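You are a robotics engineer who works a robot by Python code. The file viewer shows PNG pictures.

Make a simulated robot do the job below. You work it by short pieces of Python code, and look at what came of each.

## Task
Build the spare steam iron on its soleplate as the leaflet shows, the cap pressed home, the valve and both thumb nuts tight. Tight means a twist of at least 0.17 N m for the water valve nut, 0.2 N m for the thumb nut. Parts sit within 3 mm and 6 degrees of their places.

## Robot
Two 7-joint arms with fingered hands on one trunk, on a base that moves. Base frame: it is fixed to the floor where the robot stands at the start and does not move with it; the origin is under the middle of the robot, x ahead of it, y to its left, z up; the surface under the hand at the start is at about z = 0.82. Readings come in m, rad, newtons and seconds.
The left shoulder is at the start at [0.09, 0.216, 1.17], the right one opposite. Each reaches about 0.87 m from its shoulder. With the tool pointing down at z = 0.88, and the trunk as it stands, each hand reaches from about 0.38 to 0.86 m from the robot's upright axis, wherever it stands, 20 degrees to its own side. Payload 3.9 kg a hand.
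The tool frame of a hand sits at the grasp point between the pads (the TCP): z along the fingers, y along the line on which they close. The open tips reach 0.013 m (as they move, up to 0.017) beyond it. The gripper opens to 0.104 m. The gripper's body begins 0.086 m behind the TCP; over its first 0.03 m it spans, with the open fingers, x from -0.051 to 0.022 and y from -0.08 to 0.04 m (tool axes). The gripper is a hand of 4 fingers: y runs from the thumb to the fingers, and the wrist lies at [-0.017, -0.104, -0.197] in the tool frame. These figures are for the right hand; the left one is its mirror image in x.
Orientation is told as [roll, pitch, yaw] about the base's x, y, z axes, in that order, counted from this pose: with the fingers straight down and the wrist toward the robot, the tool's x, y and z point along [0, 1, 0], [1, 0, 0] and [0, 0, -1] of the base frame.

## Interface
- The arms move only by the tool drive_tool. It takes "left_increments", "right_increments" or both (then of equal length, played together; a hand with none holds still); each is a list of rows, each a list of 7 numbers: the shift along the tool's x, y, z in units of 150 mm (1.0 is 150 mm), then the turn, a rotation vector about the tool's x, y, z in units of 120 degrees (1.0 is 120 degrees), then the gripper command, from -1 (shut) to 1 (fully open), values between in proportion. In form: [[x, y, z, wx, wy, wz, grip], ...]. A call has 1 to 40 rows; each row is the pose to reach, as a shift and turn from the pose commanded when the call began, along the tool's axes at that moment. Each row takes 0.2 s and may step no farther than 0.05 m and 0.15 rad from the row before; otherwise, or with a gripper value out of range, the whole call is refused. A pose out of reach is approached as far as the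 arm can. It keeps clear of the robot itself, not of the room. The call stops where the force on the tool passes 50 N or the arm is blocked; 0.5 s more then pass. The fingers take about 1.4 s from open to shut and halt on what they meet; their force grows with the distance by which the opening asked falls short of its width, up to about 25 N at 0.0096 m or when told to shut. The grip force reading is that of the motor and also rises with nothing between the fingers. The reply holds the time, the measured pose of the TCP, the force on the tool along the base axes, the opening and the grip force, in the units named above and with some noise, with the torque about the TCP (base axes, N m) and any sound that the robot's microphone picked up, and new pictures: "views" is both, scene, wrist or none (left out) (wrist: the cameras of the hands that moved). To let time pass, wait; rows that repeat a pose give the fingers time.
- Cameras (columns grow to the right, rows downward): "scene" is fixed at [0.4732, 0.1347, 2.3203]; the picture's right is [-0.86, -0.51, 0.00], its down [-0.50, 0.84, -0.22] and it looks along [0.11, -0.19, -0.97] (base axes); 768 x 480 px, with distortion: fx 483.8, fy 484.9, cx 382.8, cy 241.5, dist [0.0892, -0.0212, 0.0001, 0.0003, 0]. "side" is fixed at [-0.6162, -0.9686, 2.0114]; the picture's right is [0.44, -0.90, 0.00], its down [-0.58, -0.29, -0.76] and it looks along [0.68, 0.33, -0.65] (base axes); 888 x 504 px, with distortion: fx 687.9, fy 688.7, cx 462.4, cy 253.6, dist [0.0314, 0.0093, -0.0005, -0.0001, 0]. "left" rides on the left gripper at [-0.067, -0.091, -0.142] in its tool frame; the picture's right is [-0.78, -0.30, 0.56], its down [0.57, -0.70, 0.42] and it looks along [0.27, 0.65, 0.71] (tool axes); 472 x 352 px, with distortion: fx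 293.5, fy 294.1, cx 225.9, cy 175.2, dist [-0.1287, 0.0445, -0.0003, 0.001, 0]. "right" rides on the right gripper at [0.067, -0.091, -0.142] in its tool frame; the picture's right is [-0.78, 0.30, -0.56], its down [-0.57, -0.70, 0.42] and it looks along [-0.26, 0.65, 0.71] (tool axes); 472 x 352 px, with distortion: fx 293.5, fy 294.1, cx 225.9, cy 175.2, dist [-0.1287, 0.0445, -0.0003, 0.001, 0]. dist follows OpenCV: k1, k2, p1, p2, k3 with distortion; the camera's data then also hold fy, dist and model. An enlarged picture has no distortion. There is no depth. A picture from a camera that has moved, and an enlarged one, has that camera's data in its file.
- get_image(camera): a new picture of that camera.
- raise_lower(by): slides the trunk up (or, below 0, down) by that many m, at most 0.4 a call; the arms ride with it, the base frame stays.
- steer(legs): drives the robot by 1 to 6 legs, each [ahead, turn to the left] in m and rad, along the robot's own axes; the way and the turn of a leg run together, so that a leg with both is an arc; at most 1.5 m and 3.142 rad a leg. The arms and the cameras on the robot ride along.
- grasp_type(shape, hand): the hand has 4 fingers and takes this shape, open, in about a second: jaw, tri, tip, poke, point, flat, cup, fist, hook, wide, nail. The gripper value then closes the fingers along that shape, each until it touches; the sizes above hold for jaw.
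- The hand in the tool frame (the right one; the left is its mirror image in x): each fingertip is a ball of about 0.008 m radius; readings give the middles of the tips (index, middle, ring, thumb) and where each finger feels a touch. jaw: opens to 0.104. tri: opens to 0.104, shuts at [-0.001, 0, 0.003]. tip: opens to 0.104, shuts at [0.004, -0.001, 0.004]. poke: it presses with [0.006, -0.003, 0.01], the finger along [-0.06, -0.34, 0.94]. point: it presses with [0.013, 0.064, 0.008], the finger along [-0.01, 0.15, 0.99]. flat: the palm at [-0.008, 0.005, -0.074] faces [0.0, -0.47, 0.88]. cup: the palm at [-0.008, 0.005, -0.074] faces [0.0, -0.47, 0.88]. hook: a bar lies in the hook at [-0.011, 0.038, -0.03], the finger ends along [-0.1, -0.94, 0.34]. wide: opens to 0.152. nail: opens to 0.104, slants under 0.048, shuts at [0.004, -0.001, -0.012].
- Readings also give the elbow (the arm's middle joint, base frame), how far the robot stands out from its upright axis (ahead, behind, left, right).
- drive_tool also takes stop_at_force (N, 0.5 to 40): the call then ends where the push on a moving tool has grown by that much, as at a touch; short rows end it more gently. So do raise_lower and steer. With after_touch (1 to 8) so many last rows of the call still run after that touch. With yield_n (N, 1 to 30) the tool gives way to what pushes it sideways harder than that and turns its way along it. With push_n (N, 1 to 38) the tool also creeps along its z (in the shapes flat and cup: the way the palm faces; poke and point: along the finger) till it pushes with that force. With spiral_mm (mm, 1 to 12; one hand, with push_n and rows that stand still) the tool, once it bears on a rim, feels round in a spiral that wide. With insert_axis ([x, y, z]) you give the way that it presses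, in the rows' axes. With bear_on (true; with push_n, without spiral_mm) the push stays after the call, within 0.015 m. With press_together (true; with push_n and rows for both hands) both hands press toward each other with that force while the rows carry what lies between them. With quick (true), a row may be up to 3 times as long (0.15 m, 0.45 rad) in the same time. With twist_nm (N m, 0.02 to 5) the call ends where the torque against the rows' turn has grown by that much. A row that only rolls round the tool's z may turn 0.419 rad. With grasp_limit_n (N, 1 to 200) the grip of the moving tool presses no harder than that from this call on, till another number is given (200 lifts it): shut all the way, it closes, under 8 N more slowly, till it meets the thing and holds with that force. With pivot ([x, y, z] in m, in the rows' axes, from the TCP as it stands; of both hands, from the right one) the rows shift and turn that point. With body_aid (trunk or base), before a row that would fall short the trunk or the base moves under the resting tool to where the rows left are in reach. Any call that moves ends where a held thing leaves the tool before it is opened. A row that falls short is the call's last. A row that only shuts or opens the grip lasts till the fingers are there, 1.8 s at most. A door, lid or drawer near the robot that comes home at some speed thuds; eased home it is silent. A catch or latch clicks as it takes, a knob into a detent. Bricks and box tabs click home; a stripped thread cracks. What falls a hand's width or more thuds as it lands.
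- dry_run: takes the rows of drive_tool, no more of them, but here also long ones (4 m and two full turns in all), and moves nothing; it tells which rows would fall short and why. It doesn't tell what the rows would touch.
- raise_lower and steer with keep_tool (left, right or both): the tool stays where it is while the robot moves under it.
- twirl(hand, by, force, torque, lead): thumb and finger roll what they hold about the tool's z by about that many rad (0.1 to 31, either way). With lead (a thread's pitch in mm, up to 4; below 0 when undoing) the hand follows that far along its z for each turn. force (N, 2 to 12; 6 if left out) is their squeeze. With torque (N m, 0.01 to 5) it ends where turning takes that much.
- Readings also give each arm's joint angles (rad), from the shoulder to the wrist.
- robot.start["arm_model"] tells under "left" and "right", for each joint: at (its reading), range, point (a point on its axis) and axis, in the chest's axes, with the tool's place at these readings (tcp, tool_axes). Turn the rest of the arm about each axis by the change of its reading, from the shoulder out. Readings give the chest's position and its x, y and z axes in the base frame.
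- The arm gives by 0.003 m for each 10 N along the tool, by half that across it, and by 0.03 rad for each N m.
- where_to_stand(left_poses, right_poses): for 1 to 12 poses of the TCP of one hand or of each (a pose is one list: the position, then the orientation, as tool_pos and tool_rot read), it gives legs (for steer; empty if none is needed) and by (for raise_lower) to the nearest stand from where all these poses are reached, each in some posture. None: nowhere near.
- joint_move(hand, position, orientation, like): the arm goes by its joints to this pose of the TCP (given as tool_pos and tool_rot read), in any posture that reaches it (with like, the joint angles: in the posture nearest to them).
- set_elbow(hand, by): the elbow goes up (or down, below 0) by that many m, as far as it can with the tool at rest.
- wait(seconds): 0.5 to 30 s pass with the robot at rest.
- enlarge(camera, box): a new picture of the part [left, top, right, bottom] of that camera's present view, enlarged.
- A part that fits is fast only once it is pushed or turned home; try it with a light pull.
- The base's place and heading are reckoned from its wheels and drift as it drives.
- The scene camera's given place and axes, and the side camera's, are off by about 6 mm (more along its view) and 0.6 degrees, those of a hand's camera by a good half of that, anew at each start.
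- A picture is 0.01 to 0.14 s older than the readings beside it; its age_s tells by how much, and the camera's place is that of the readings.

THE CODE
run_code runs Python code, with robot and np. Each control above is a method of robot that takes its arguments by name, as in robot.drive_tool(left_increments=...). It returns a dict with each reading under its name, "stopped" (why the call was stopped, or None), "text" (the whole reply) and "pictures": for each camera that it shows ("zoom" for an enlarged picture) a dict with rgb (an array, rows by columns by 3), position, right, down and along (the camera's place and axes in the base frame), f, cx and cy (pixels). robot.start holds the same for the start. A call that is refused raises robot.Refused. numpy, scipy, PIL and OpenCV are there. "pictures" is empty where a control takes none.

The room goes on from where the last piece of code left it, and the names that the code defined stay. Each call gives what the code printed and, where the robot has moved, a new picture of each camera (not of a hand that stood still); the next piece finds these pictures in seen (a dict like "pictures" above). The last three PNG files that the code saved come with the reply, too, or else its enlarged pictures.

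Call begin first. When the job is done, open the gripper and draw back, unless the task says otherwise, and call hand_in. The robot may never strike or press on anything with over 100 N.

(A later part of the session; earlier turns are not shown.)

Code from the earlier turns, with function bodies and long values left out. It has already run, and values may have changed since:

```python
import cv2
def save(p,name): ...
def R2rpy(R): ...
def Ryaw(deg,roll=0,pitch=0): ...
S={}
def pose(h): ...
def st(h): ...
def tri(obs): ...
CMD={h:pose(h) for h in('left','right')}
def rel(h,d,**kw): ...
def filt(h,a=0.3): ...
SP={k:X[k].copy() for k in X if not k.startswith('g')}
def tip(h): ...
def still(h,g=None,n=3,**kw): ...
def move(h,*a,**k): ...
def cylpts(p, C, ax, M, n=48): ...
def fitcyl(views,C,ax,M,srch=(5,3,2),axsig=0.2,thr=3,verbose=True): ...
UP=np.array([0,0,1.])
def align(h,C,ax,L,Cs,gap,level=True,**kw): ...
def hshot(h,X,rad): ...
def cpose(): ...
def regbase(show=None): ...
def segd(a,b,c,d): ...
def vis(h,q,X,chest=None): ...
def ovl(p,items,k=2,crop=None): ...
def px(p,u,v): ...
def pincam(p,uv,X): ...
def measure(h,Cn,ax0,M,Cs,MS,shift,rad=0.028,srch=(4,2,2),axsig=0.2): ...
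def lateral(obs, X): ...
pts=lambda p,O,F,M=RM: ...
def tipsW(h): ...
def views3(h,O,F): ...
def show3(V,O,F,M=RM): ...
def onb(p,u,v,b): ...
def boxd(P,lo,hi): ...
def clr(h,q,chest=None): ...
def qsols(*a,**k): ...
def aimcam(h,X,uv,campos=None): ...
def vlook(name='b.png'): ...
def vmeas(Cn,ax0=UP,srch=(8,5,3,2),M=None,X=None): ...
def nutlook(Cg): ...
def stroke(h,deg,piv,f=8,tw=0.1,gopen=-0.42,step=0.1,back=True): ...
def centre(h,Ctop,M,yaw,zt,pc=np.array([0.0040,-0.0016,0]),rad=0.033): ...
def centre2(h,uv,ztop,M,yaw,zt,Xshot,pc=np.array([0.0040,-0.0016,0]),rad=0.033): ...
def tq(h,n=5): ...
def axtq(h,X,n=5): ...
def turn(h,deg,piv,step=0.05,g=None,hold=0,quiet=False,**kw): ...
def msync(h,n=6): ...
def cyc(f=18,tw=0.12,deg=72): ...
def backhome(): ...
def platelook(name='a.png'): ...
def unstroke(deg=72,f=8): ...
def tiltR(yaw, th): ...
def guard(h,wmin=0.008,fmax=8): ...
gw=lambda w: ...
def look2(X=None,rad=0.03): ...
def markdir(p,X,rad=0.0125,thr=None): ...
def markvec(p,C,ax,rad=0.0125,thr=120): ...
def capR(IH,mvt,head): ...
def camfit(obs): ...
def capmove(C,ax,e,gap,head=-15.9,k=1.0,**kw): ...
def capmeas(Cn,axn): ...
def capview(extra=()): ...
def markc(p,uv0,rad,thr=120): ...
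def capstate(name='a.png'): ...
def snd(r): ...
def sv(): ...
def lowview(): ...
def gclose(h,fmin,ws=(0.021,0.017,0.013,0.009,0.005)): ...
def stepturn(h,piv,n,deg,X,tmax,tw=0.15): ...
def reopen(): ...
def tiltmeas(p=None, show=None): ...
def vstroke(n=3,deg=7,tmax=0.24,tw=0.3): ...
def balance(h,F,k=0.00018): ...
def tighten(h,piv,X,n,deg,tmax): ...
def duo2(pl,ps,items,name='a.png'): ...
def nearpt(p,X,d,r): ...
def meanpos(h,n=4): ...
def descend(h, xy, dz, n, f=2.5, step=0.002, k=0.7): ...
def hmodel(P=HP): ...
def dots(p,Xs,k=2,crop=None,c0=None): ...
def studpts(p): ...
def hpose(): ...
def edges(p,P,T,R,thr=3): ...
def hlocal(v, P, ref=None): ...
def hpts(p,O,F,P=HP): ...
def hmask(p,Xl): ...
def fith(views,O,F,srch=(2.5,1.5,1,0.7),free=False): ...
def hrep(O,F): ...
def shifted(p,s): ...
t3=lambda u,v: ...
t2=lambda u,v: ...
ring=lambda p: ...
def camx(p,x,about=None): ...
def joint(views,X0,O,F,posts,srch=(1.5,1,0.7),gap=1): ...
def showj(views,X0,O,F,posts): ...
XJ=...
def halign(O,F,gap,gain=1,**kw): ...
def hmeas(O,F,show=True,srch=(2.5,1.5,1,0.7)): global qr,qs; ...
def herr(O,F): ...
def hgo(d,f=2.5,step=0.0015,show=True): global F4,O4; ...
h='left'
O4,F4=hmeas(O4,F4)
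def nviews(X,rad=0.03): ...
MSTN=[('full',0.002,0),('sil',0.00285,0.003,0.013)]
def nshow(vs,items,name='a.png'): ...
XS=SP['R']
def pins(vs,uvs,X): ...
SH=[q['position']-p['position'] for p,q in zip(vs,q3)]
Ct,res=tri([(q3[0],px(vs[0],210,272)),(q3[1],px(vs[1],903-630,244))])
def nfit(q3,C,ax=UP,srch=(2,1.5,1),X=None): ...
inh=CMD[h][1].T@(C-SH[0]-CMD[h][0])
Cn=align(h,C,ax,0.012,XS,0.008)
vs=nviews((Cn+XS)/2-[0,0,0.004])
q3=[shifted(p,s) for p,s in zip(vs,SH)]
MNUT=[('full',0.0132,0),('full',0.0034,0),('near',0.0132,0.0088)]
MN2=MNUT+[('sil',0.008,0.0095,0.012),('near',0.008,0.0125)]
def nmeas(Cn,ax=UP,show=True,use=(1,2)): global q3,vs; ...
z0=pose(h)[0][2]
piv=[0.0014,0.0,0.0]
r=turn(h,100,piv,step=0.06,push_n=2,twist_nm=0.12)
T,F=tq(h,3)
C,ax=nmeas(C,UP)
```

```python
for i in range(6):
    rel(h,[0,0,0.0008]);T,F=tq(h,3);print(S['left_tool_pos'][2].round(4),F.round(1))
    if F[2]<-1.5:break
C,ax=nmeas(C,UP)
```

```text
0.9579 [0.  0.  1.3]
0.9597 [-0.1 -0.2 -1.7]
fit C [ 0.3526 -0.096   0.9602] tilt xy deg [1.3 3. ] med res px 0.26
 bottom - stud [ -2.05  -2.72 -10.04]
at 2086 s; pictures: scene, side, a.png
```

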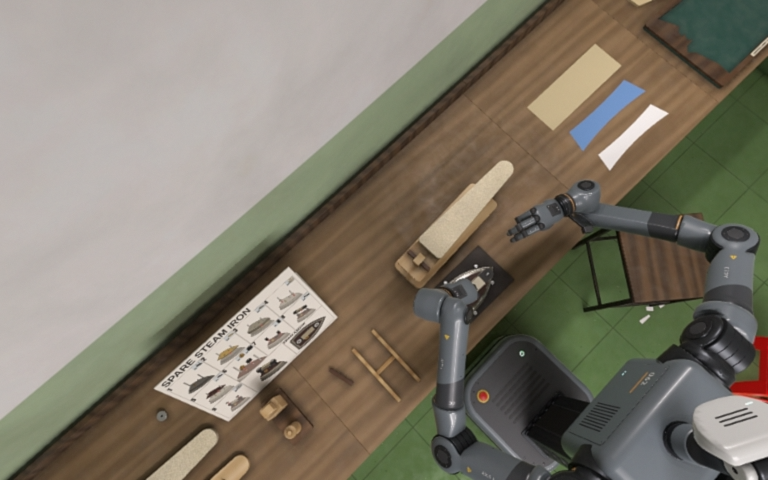

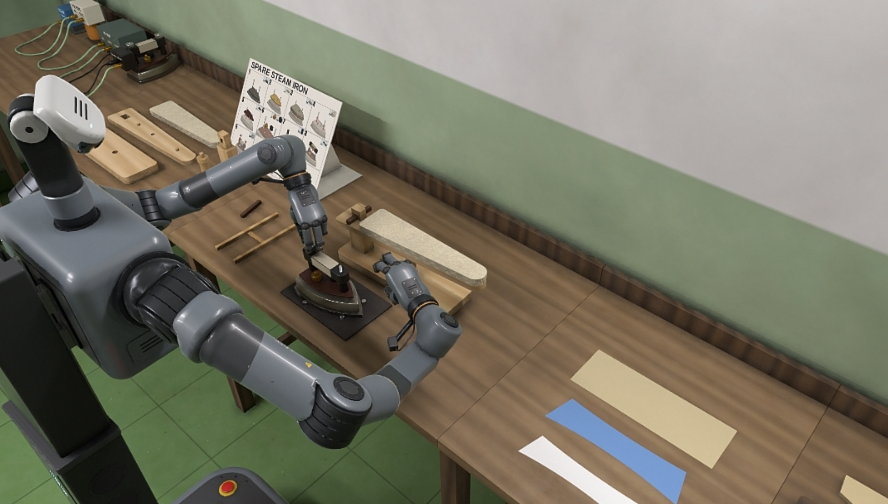

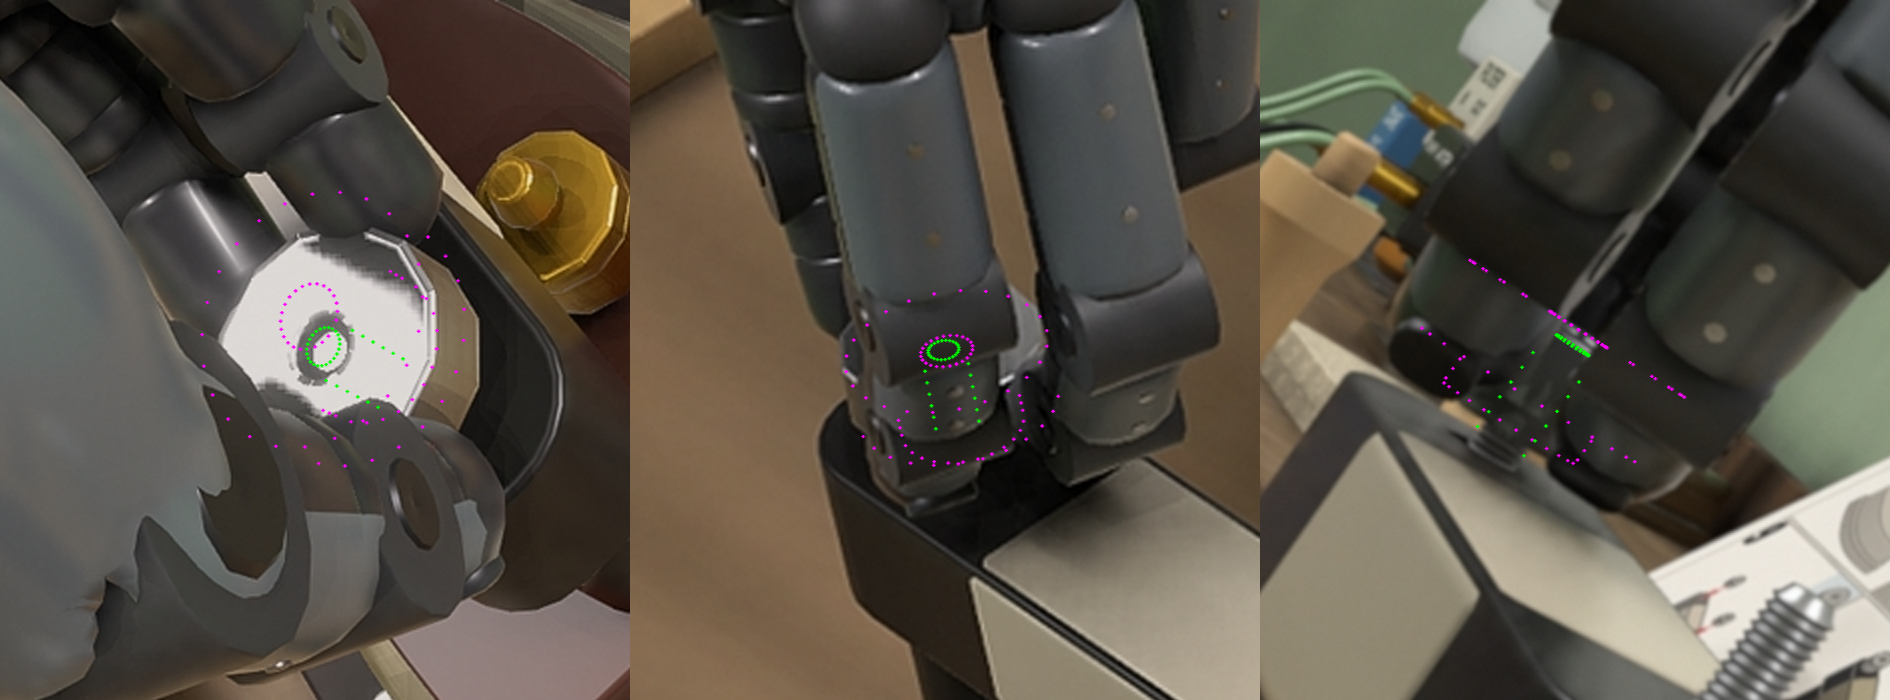

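```python
XH=np.array([0.3556,-0.0943,0]);pivn=np.array([0.0014,0.0,0])
def npose(yaw,z): R=Ryaw(yaw);return np.r_[XH[:2],z]-R@pivn,R
def yawof(h): return np.degrees(S[h+'_tool_rot'][2])
def nback(h,yaw0,z,w=0.036):
    still(h,g=gw(w),n=2)
    assert S[h+'_grip_width']>w-0.006,S[h+'_grip_width']
    filt(h,0.5);y=np.degrees(R2rpy(CMD[h][1])[2]);n=max(1,int(abs(yaw0-y)/20))
    via=[npose(y+(yaw0-y)*(i+1)/n,z+0.001) for i in range(n-1)]
    move(h,*npose(yaw0,z),via=via,astep=0.14,stop_at_force=5)
    if S['stopped']:raise Exception('touch on way back')
def nclose(h,f):
    still(h,g=-1,n=3,grasp_limit_n=f)
    for i in range(6):
        if S[h+'_finger_force']>f-2:break
        still(h,n=2)
    t=S.get(h+'_touch')
    if S[h+'_grip_width']<0.012 or t is None or t[3] is None:st(h);tip(h);raise Exception('bad grip')
def nstroke(h,yaw0,deg,z,f=7,tw=0.1):
    nback(h,yaw0,z);nclose(h,f);a=(S[h+'_grip_width'],S[h+'_ft_force'],S[h+'_tool_pos'].round(4))
    r=turn(h,deg,pivn,step=0.1,twist_nm=tw,quiet=True);T,F=tq(h,2)
    print('z',z,'close',a,'| end yaw %.0f'%yawof(h),'w',S[h+'_grip_width'],'F',F.round(1),'Tz %.3f'%T[2],snd(r));return r
for i in range(3):
    r=nstroke(h,-15,100,0.9585)
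    if r['stopped']:break
nback(h,-20,0.9585)
C,ax=nmeas(np.r_[XS[:2],0.959],UP)
```

```text
Traceback (most recent call last):
  File "code310", line 23, in <module>
    r=nstroke(h,-15,100,0.9585)
  File "code310", line 19, in nstroke
    nback(h,yaw0,z);nclose(h,f);a=(S[h+'_grip_width'],S[h+'_ft_force'],S[h+'_tool_pos'].round(4))
                                                                       ^^^^^^^^^^^^^^^^^^^^^^
AttributeError: 'list' object has no attribute 'round'. Did you mean: 'count'?
at 2093 s; pictures: scene, left, side
```

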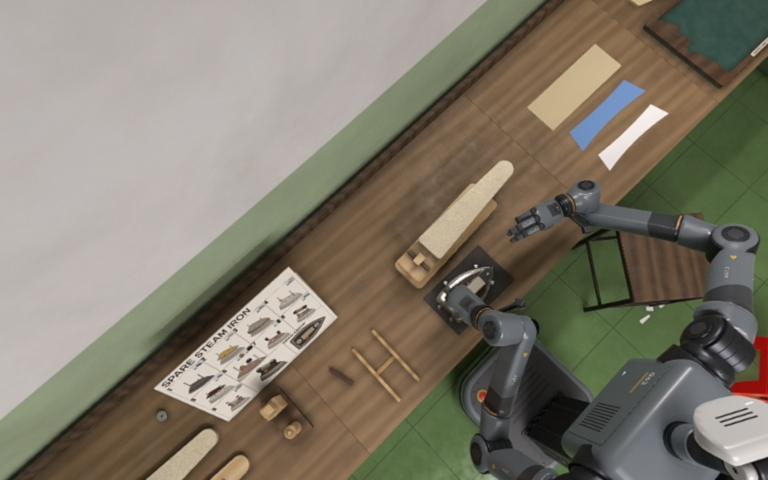

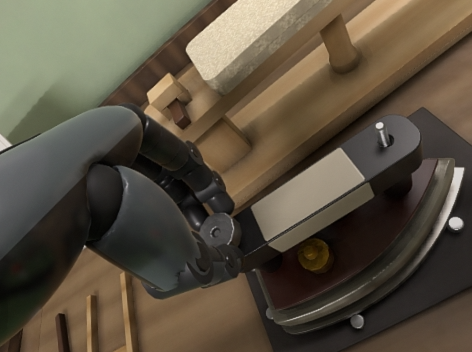

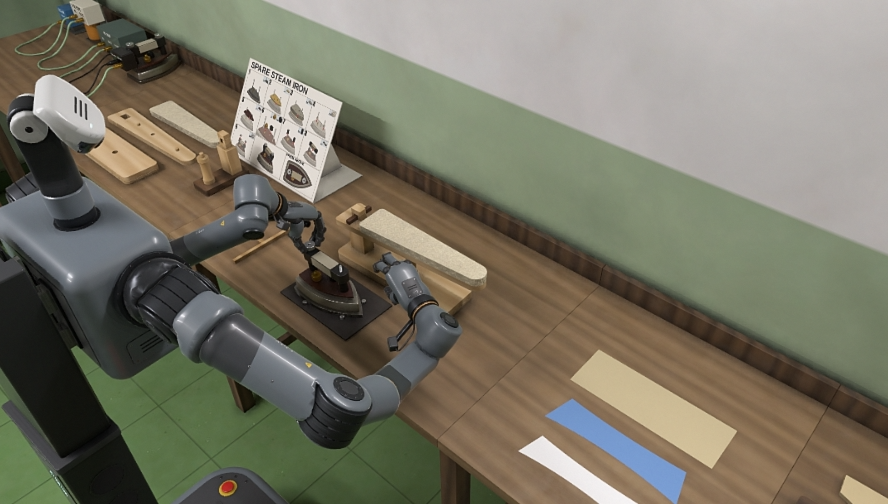

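```python
def nstroke(h,yaw0,deg,z,f=7,tw=0.1,back=True):
    if back:nback(h,yaw0,z);nclose(h,f)
    a=(S[h+'_grip_width'],S[h+'_ft_force'],np.round(S[h+'_tool_pos'],4))
    r=turn(h,deg,pivn,step=0.1,twist_nm=tw,quiet=True);T,F=tq(h,2)
    print('z',z,'close',a,'| end yaw %.0f'%yawof(h),'w',S[h+'_grip_width'],'F',F.round(1),'Tz %.3f'%T[2],snd(r));return r
st(h);tip(h)
for i in range(3):
    r=nstroke(h,-15,100,0.9585,back=i>0)
    if r['stopped']:break
nback(h,-20,0.9585)
C,ax=nmeas(np.r_[XS[:2],0.959],UP)
```

```text
left pos [ 0.3552 -0.0959  0.9601] rpy [ -0.17  -0.34 -14.9 ] F [0.1, 0.4, 0.5] T [0.01, 0.02, -0.02] w 0.0203 gf 5.2 stop None
 tips [[-0.0082, 0.0164, 0.0036], [0.0106, 0.0162, 0.0039], [0.0305, -0.0073, -0.0591], [-0.0001, -0.0204, 0.003]] touch [[-0.0041, 0.0117, 0.0033], [0.0073, 0.0118, 0.0038], None, [0.0001, -0.0129, 0.0029]]
z 0.9585 close (0.0203, [0.1, 0.4, 0.5], array([ 0.3552, -0.0959,  0.9601])) | end yaw -115 w 0.0211 F [-1.6 -0.2  0.3] Tz 0.025 []
z 0.9585 close (0.0215, [0.1, -2.3, -0.5], array([ 0.3551, -0.0962,  0.9588])) | end yaw -115 w 0.021 F [ 1.4 -2.9 -0.4] Tz 0.030 []
z 0.9585 close (0.0172, [1.0, -0.1, 0.4], array([ 0.3535, -0.095 ,  0.9586])) | end yaw -115 w 0.0173 F [ 1.2 -3.   0.8] Tz 0.040 []
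fit C [ 0.3545 -0.0935  0.9588] tilt xy deg [ 0.  -0.9] med res px 0.27
 bottom - stud [  0.12   0.58 -11.43]
at 2128 s; pictures: scene, left, side, a.png
```

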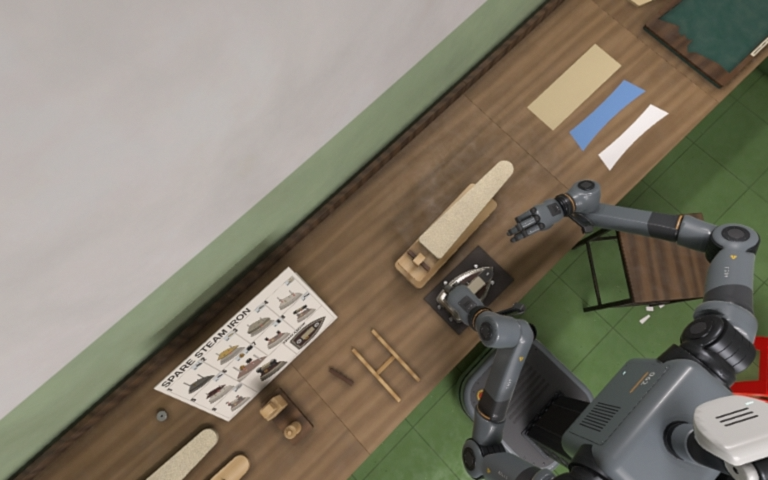

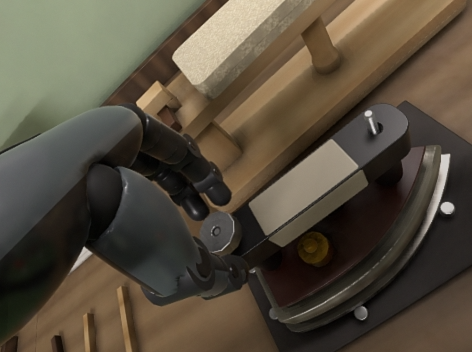

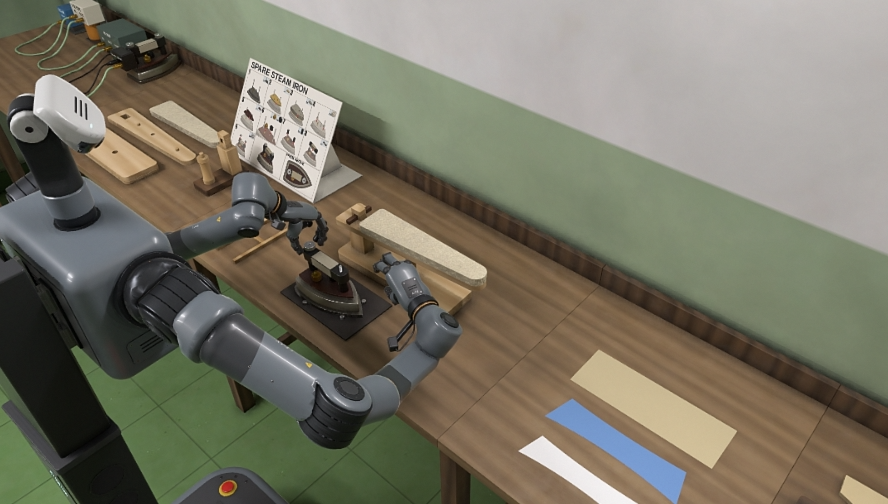

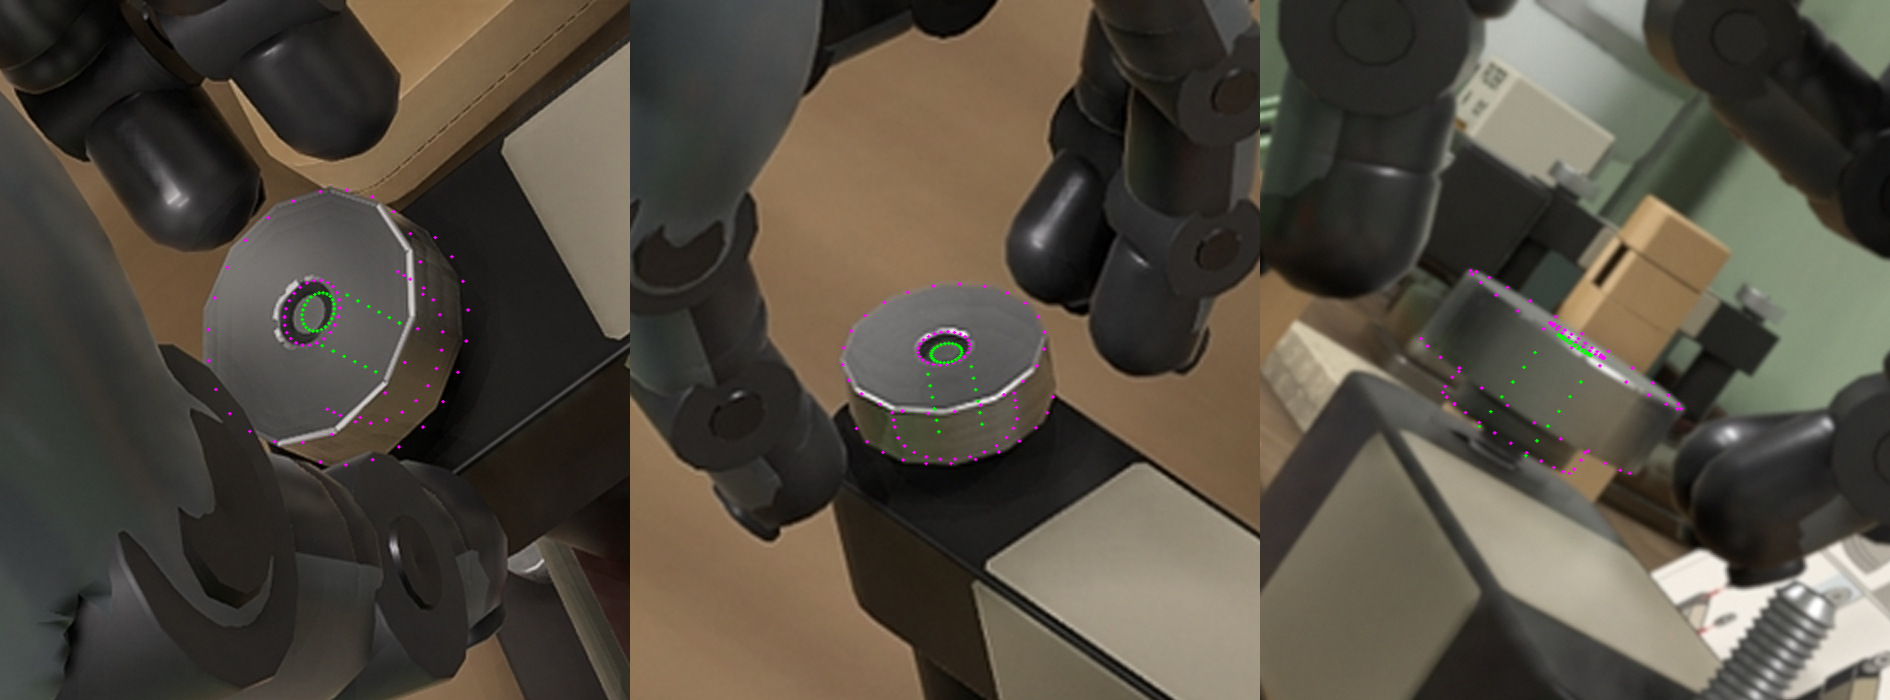

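```python
XH[:2]+=[0.0002,-0.0005]
def rundown(h,zs,yaw0=-15,deg=100,first_back=True):
    for i,z in enumerate(zs):
        if i==0 and not first_back:nclose(h,7)
        r=nstroke(h,yaw0,deg,z,back=(i>0 or first_back))
        F=np.array(S[h+'_ft_force']);XH[:2]+=np.clip(0.00008*F[:2],-0.0004,0.0004)
        if r['stopped'] or abs(F[2])>5:return True
    return False
s=rundown(h,[0.958,0.9577,0.9574,0.9571,0.957,0.957])
nback(h,-20,0.957)
C,ax=nmeas(np.r_[XS[:2],0.9567],UP)
```

```text
z 0.958 close (0.0189, [-0.2, -1.8, -0.8], array([ 0.3553, -0.0945,  0.958 ])) | end yaw -115 w 0.0195 F [ 2.2 -2.6  0.2] Tz 0.015 []
z 0.9577 close (0.0178, [0.4, -1.2, -0.5], array([ 0.3558, -0.0967,  0.9572])) | end yaw -115 w 0.0181 F [-0.8 -1.5  0. ] Tz 0.020 []
turned cw 15.8 | stopped in row 5 (left hand): the torque grew by the amount asked; the commanded pose is now the measured one | {}
left pos [ 0.3558 -0.0955  0.9562] rpy [  0.11  -0.11 -31.  ] F [0.2, -0.5, 0.4] T [0.04, -0.03, 0.1] w 0.0161 gf 6.4 stop stopped in row 5 (left hand): the torque grew by the amount asked; the commanded pose is now the measured one
z 0.9574 close (0.016, [0.7, -1.7, 0.0], array([ 0.3556, -0.096 ,  0.9562])) | end yaw -31 w 0.0161 F [-0.4 -0.8  0.1] Tz 0.110 []
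fit C [ 0.3558 -0.0923  0.9568] tilt xy deg [4.3 1.4] med res px 0.29
 bottom - stud [  0.46   1.3  -13.41]
at 2158 s; pictures: scene, side, a.png
```

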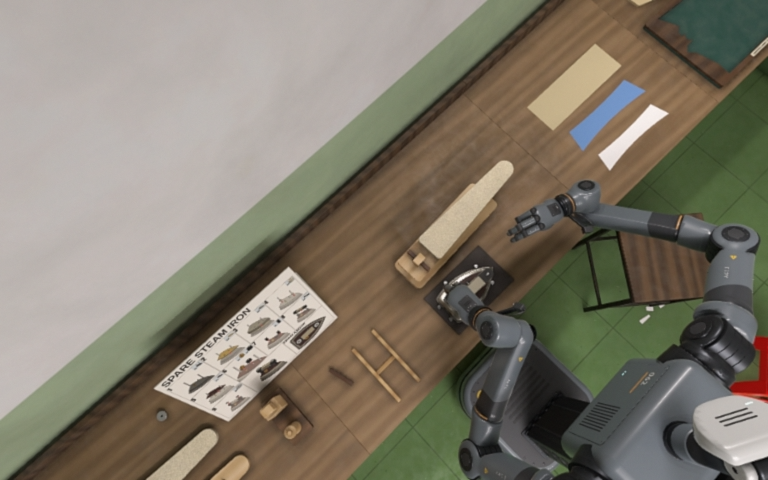

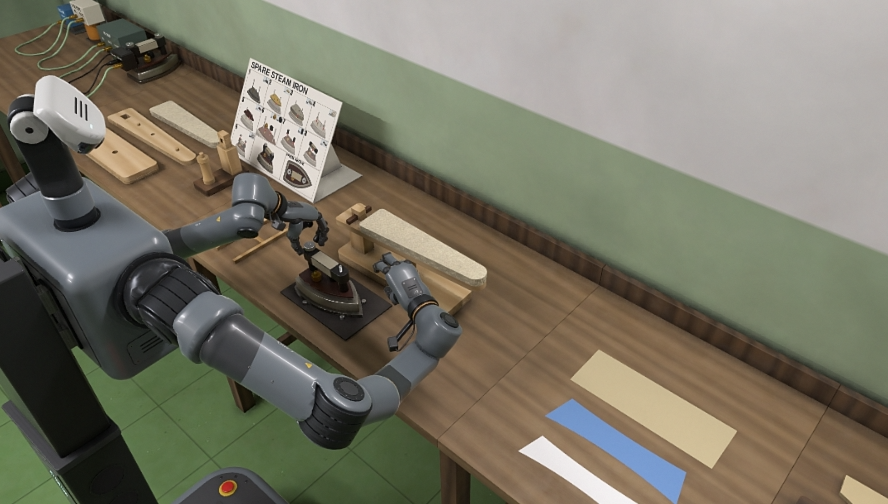

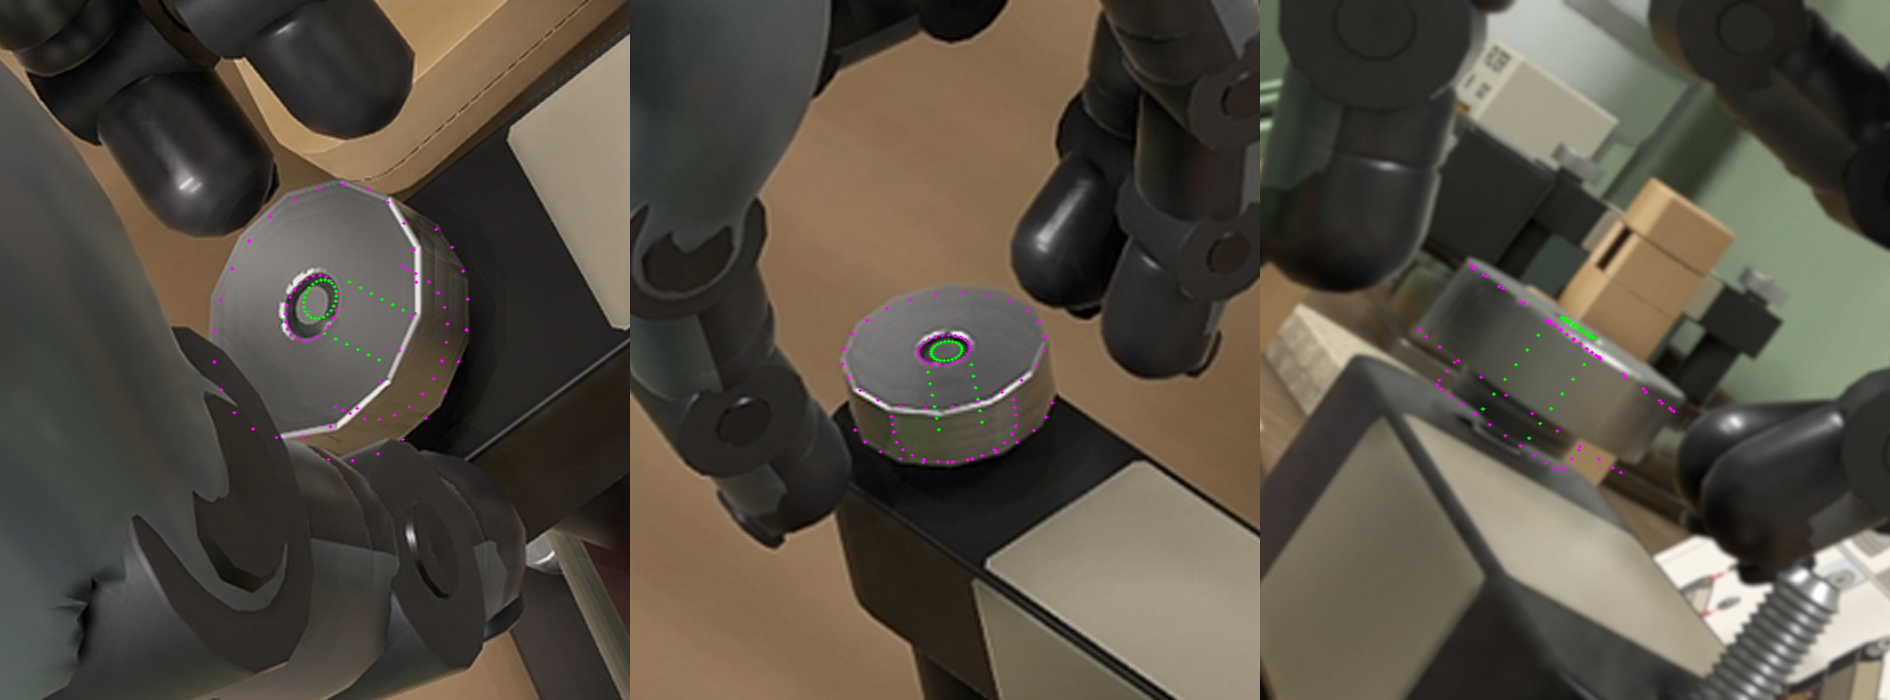

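```python
pr=shifted(camx(hshot('right',XS-[0,0,0.01],0.015),XJ[2]),SH[2])
C,ax=fitcyl([q3[0],q3[1],pr],np.r_[XS[:2],0.958],UP,MNUT,srch=(1.5,1,0.7),axsig=0.001)
im=cv2.resize(pr['rgb'],None,fx=3,fy=3,interpolation=cv2.INTER_CUBIC);im=(255*(im/255.)**0.7).astype(np.uint8)
save(im,'a.png');save(dots(pr,[cylpts(pr,C,UP,MN2,24)[0],hpts(pr,O4,F4)[0]],3),'b.png');tip(h);st(h)
```

```text
fit C [ 0.3548 -0.0931  0.9581] tilt xy deg [-0. -1.] med res px 0.48
 tips [[-0.0085, 0.0261, 0.0048], [0.0114, 0.026, 0.0042], [0.03, -0.0068, -0.0556], [0.0005, -0.0272, 0.0029]] touch None
left pos [ 0.3548 -0.0971  0.9594] rpy [  0.    -0.11 -19.83] F [0.6, -0.2, 0.3] T [0.0, 0.0, -0.01] w 0.035 gf 0.1 stop None
at 2158 s; pictures: a.png, b.png
```

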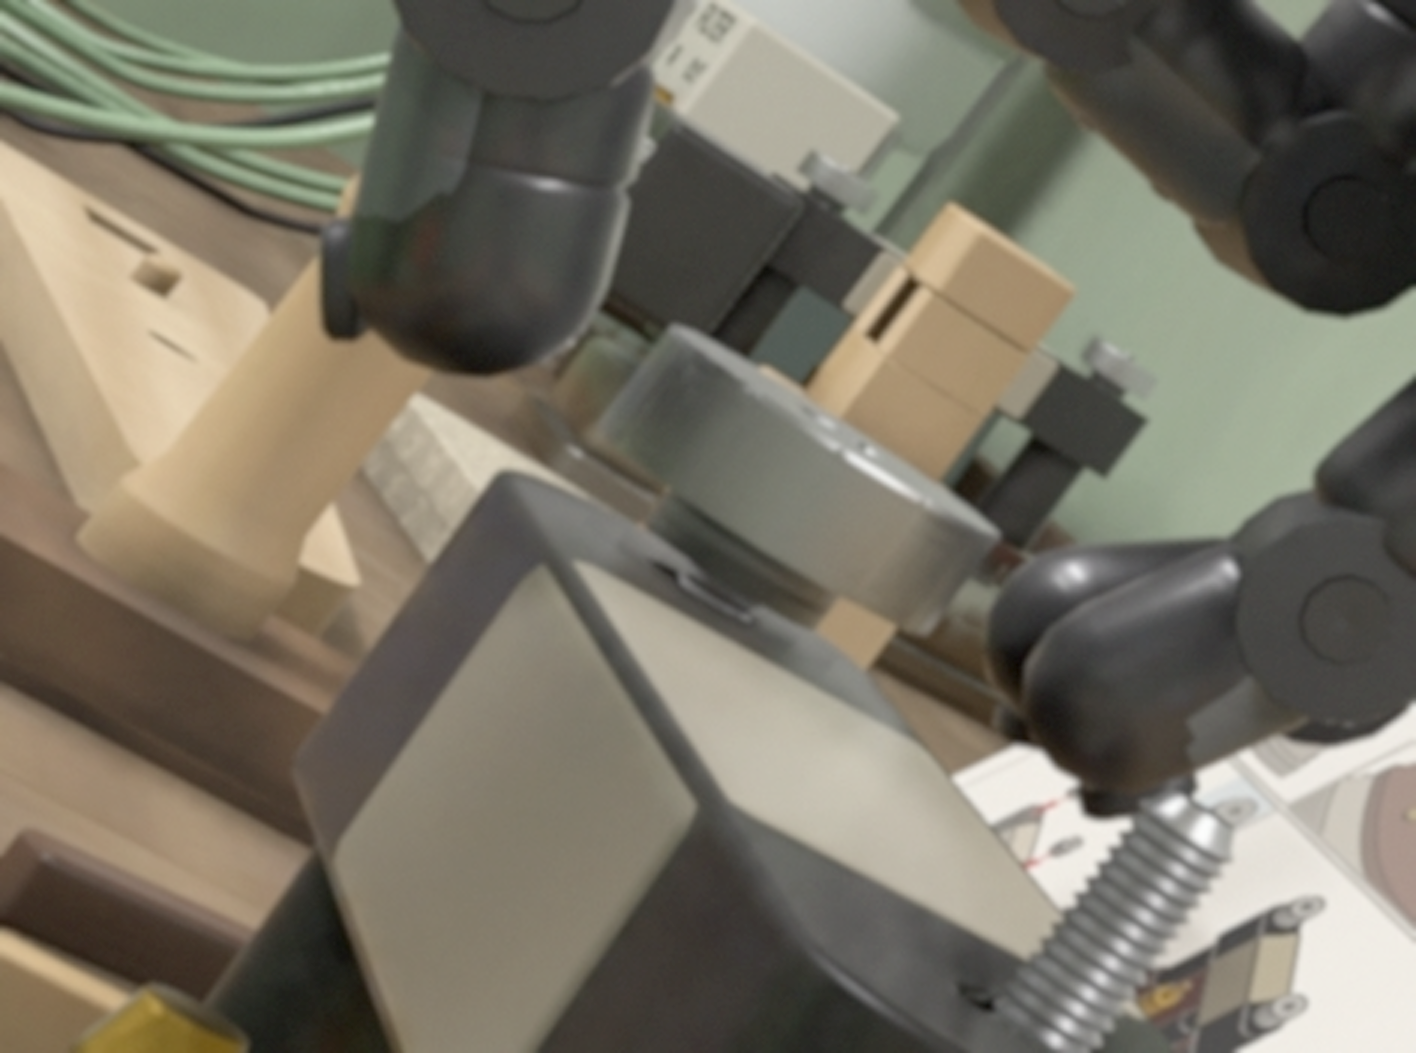

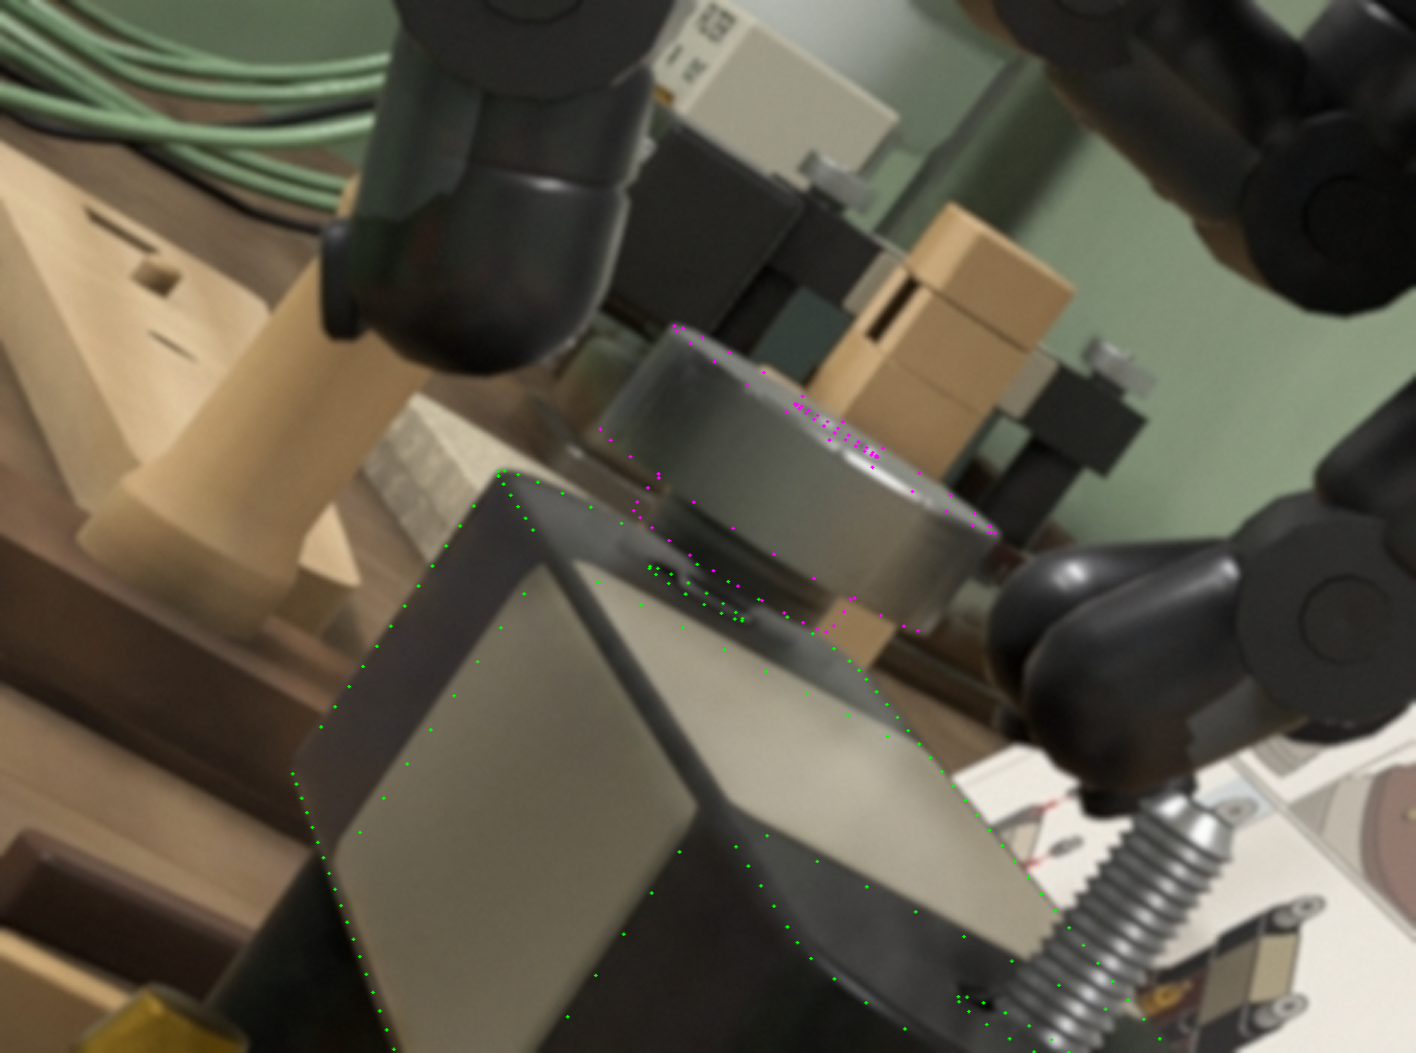

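```python
nback(h,8,0.9575);nclose(h,7);st(h);tip(h)
XN=np.r_[XH[:2],0.955]
for i in range(4):
    r=turn(h,8,pivn,step=0.04,twist_nm=0.12,quiet=True);t=axtq(h,XN,3)
    if r['stopped'] or t>0.12:break
tip(h)
```

```text
left pos [ 0.3557 -0.0975  0.9566] rpy [-0.4   0.06  7.56] F [-1.1, -2.1, 0.2] T [-0.01, -0.01, 0.06] w 0.0174 gf 7.2 stop None
 tips [[-0.008, 0.0148, 0.0041], [0.0109, 0.0169, 0.0039], [0.0296, -0.005, -0.0641], [0.0, -0.0183, 0.0031]] touch [[-0.0059, 0.0097, 0.0048], [0.0093, 0.0113, 0.0042], None, [0.002, -0.0133, 0.0032]]
  yaw 0.1 T [-0.03   0.017  0.013] F [-1.6 -2.9  0.3] about axis 0.011 w 0.0174 gf 6.9 touch [[-0.006, 0.0102, 0.004], [0.0093, 0.0104, 0.0031], None, [0.0026, -0.0129, 0.0032]]
  yaw -8.1 T [-0.01   0.013  0.04 ] F [-2.  -2.8 -0.1] about axis 0.037 w 0.0182 gf 7.0 touch [[-0.006, 0.0103, 0.0036], [0.0093, 0.0105, 0.0025], None, [0.0028, -0.0126, 0.0029]]
  yaw -16.2 T [ 0.007 -0.003  0.047] F [-2.7 -3.  -0.2] about axis 0.043 w 0.0183 gf 7.0 touch [[-0.0052, 0.0102, 0.0037], [0.0097, 0.0113, 0.0025], None, [0.0024, -0.0134, 0.0027]]
  yaw -23.9 T [-0.033 -0.013  0.013] F [-1.6 -2.6  0.1] about axis 0.012 w 0.0179 gf 6.8 touch [[-0.0058, 0.0097, 0.004], [0.0086, 0.0099, 0.0039], None, [0.0017, -0.0131, 0.0034]]
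 tips [[-0.008, 0.0148, 0.0041], [0.0112, 0.0177, 0.0043], [0.0295, -0.0039, -0.0645], [0.0, -0.0183, 0.0031]] touch [[-0.0058, 0.0097, 0.004], [0.0086, 0.0099, 0.0039], None, [0.0017, -0.0131, 0.0034]]
at 2171 s; pictures: scene, left, side
```

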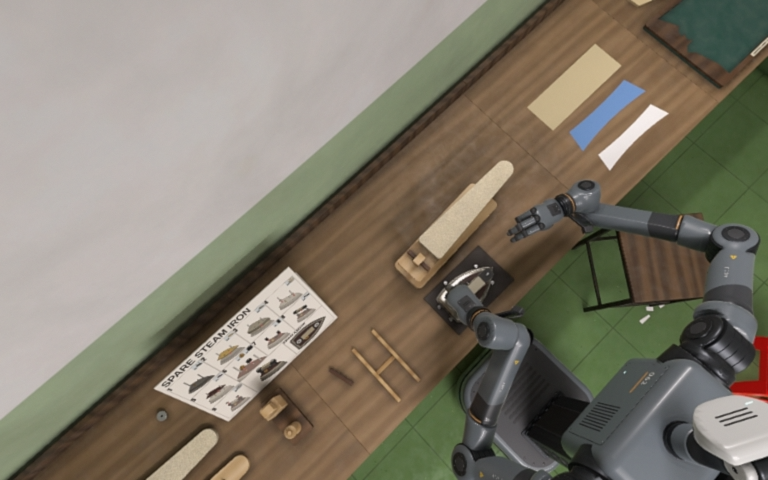

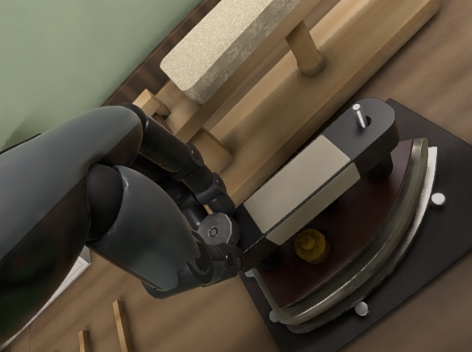

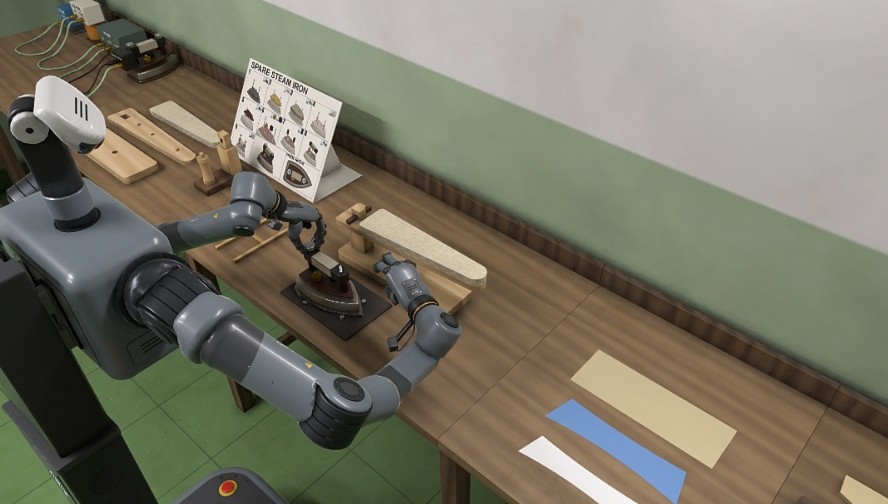

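```python
TL=3
def npose(yaw,z): R=tiltR(yaw,TL);return np.r_[XH[:2],z]-R@pivn,R
XH[:2]=[0.3552,-0.0952]
def rundown(h,zs,yaw0=-10,deg=100):
    for i,z in enumerate(zs):
        r=nstroke(h,yaw0,deg,z)
        if r['stopped'] or abs(S[h+'_ft_force'][2])>5:tip(h);return True
    return False
s=rundown(h,[0.958,0.958,0.9578,0.9576])
def nheight(z0):
    global vs,q3
    Cn=np.r_[XS[:2],z0];vs=nviews(Cn-[0,0,0.006],0.02);q3=[shifted(p,s) for p,s in zip(vs,SH)]
    C,ax=fitcyl(q3[1:],Cn,UP,MNUT,srch=(1.5,1,0.7),axsig=0.0001);nshow(q3,[(C,ax,MN2),(XS,UP,MSTN[:1])]);return C
nback(h,-20,0.958);C=nheight(0.9566)
```

```text
z 0.958 close (0.0172, [-2.1, -0.1, 0.8], array([ 0.3558, -0.0961,  0.9584])) | end yaw -110 w 0.0179 F [-1.3  0.1  0.7] Tz 0.005 []
z 0.958 close (0.0155, [0.2, -1.1, 1.0], array([ 0.3549, -0.0952,  0.9588])) | end yaw -110 w 0.0154 F [ 1.2 -1.5 -0.2] Tz 0.015 []
z 0.9578 close (0.0192, [-1.3, 1.0, -0.5], array([ 0.3534, -0.0967,  0.9571])) | end yaw -110 w 0.018 F [0.  2.2 0.8] Tz 0.015 []
turned cw 26.4 | stopped in row 7 (left hand): the torque grew by the amount asked; the commanded pose is now the measured one | {}
left pos [ 0.3561 -0.0945  0.9555] rpy [  0.52  -2.86 -36.56] F [2.5, -0.3, 0.1] T [-0.01, -0.05, 0.11] w 0.018 gf 6.7 stop stopped in row 7 (left hand): the torque grew by the amount asked; the commanded pose is now the measured one
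z 0.9576 close (0.0155, [1.6, -0.4, 1.0], array([ 0.3562, -0.0968,  0.9563])) | end yaw -37 w 0.0182 F [2.8 0.8 0.6] Tz 0.115 []
 tips [[-0.0083, 0.0167, 0.0049], [0.0107, 0.0138, 0.0031], [0.0304, -0.0051, -0.0642], [0.0, -0.0205, 0.0026]] touch [[-0.0122, 0.0169, 0.0122], [0.0078, 0.0093, 0.0027], None, [-0.0017, -0.0128, 0.003]]
fit C [ 0.3549 -0.093   0.9568] tilt xy deg [-0. -0.] med res px 0.38
at 2216 s; pictures: scene, left, side, a.png
```

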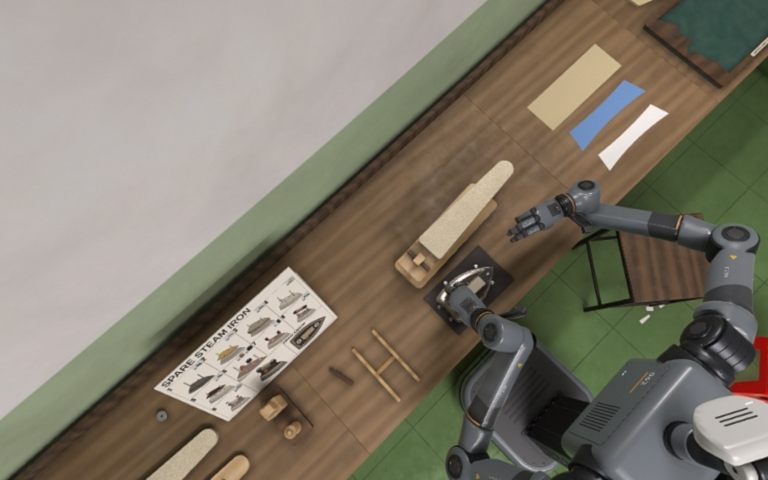

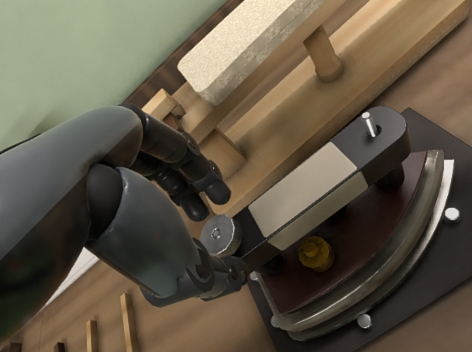

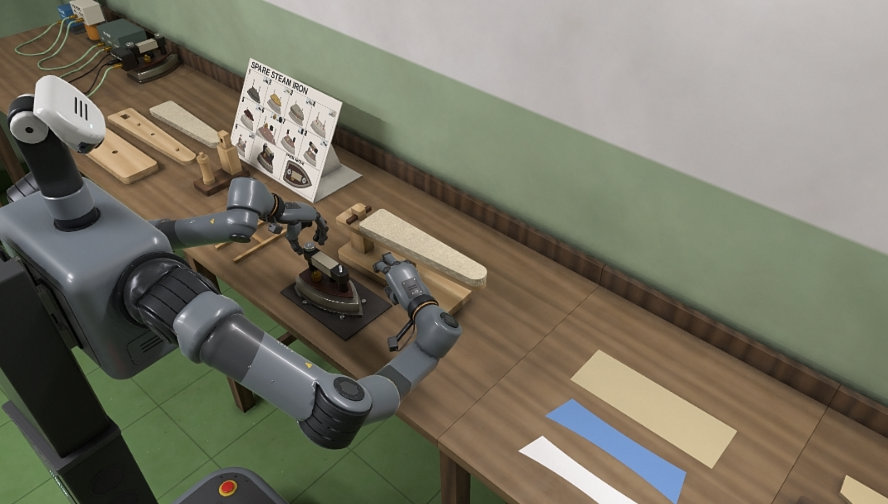

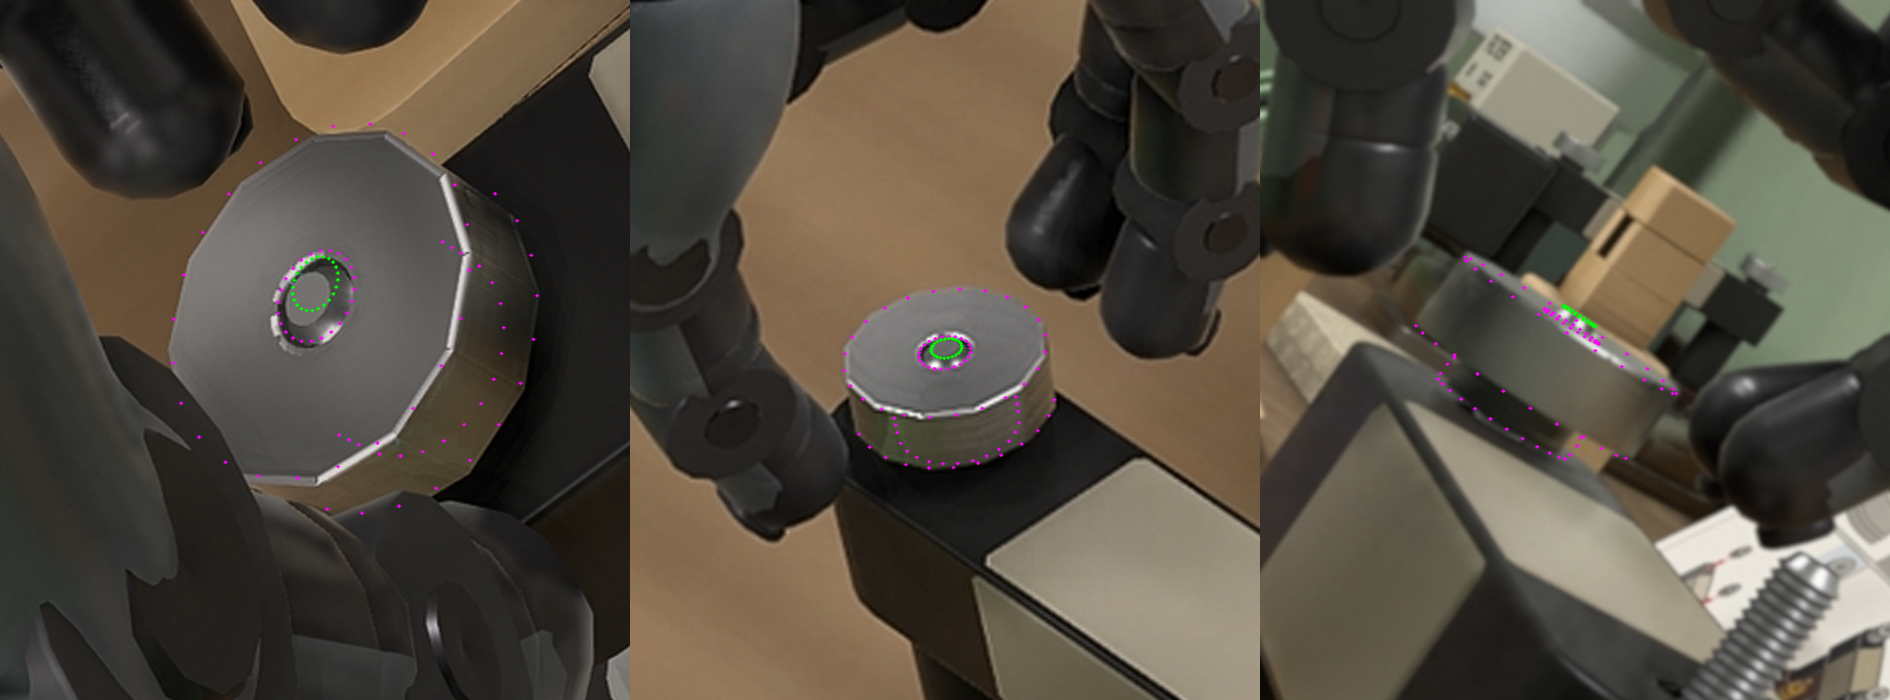

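```python
TL=1.5
s=rundown(h,[0.9565]*8,yaw0=8,deg=33)
nback(h,-20,0.957);C=nheight(0.956)
```

```text
z 0.9565 close (0.021, [1.0, -1.0, -0.2], array([ 0.3555, -0.0968,  0.9577])) | end yaw -25 w 0.02 F [-0.6  0.7  1. ] Tz 0.020 []
z 0.9565 close (0.019, [0.5, -0.5, 0.0], array([ 0.3551, -0.0973,  0.9565])) | end yaw -25 w 0.0204 F [-2.3 -1.5 -0.2] Tz -0.005 []
z 0.9565 close (0.0178, [1.2, 0.0, -0.3], array([ 0.3554, -0.0958,  0.9567])) | end yaw -25 w 0.0183 F [2.2 1.6 1.2] Tz -0.005 []
z 0.9565 close (0.0186, [-0.8, 0.7, 0.1], array([ 0.356 , -0.0964,  0.9567])) | end yaw -25 w 0.0185 F [-0.4  0.6 -0.3] Tz 0.030 []
z 0.9565 close (0.0204, [0.0, -0.3, 0.2], array([ 0.3557, -0.0979,  0.9553])) | end yaw -25 w 0.0205 F [-2.  -1.6  0. ] Tz 0.020 []
z 0.9565 close (0.0185, [1.2, 1.3, 1.0], array([ 0.3565, -0.0949,  0.9574])) | end yaw -25 w 0.0195 F [3.2 1.2 0.6] Tz 0.015 []
z 0.9565 close (0.0185, [0.6, -0.1, -0.4], array([ 0.356 , -0.0959,  0.9571])) | end yaw -25 w 0.0187 F [ 0.  -0.9 -0.2] Tz 0.025 []
z 0.9565 close (0.0184, [-0.1, -0.8, 0.4], array([ 0.355 , -0.0958,  0.9568])) | end yaw -25 w 0.0155 F [-0.8 -0.4  0.2] Tz -0.015 []
fit C [ 0.3548 -0.0932  0.9563] tilt xy deg [-0. -0.] med res px 0.32
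at 2279 s; pictures: scene, side, a.png
```

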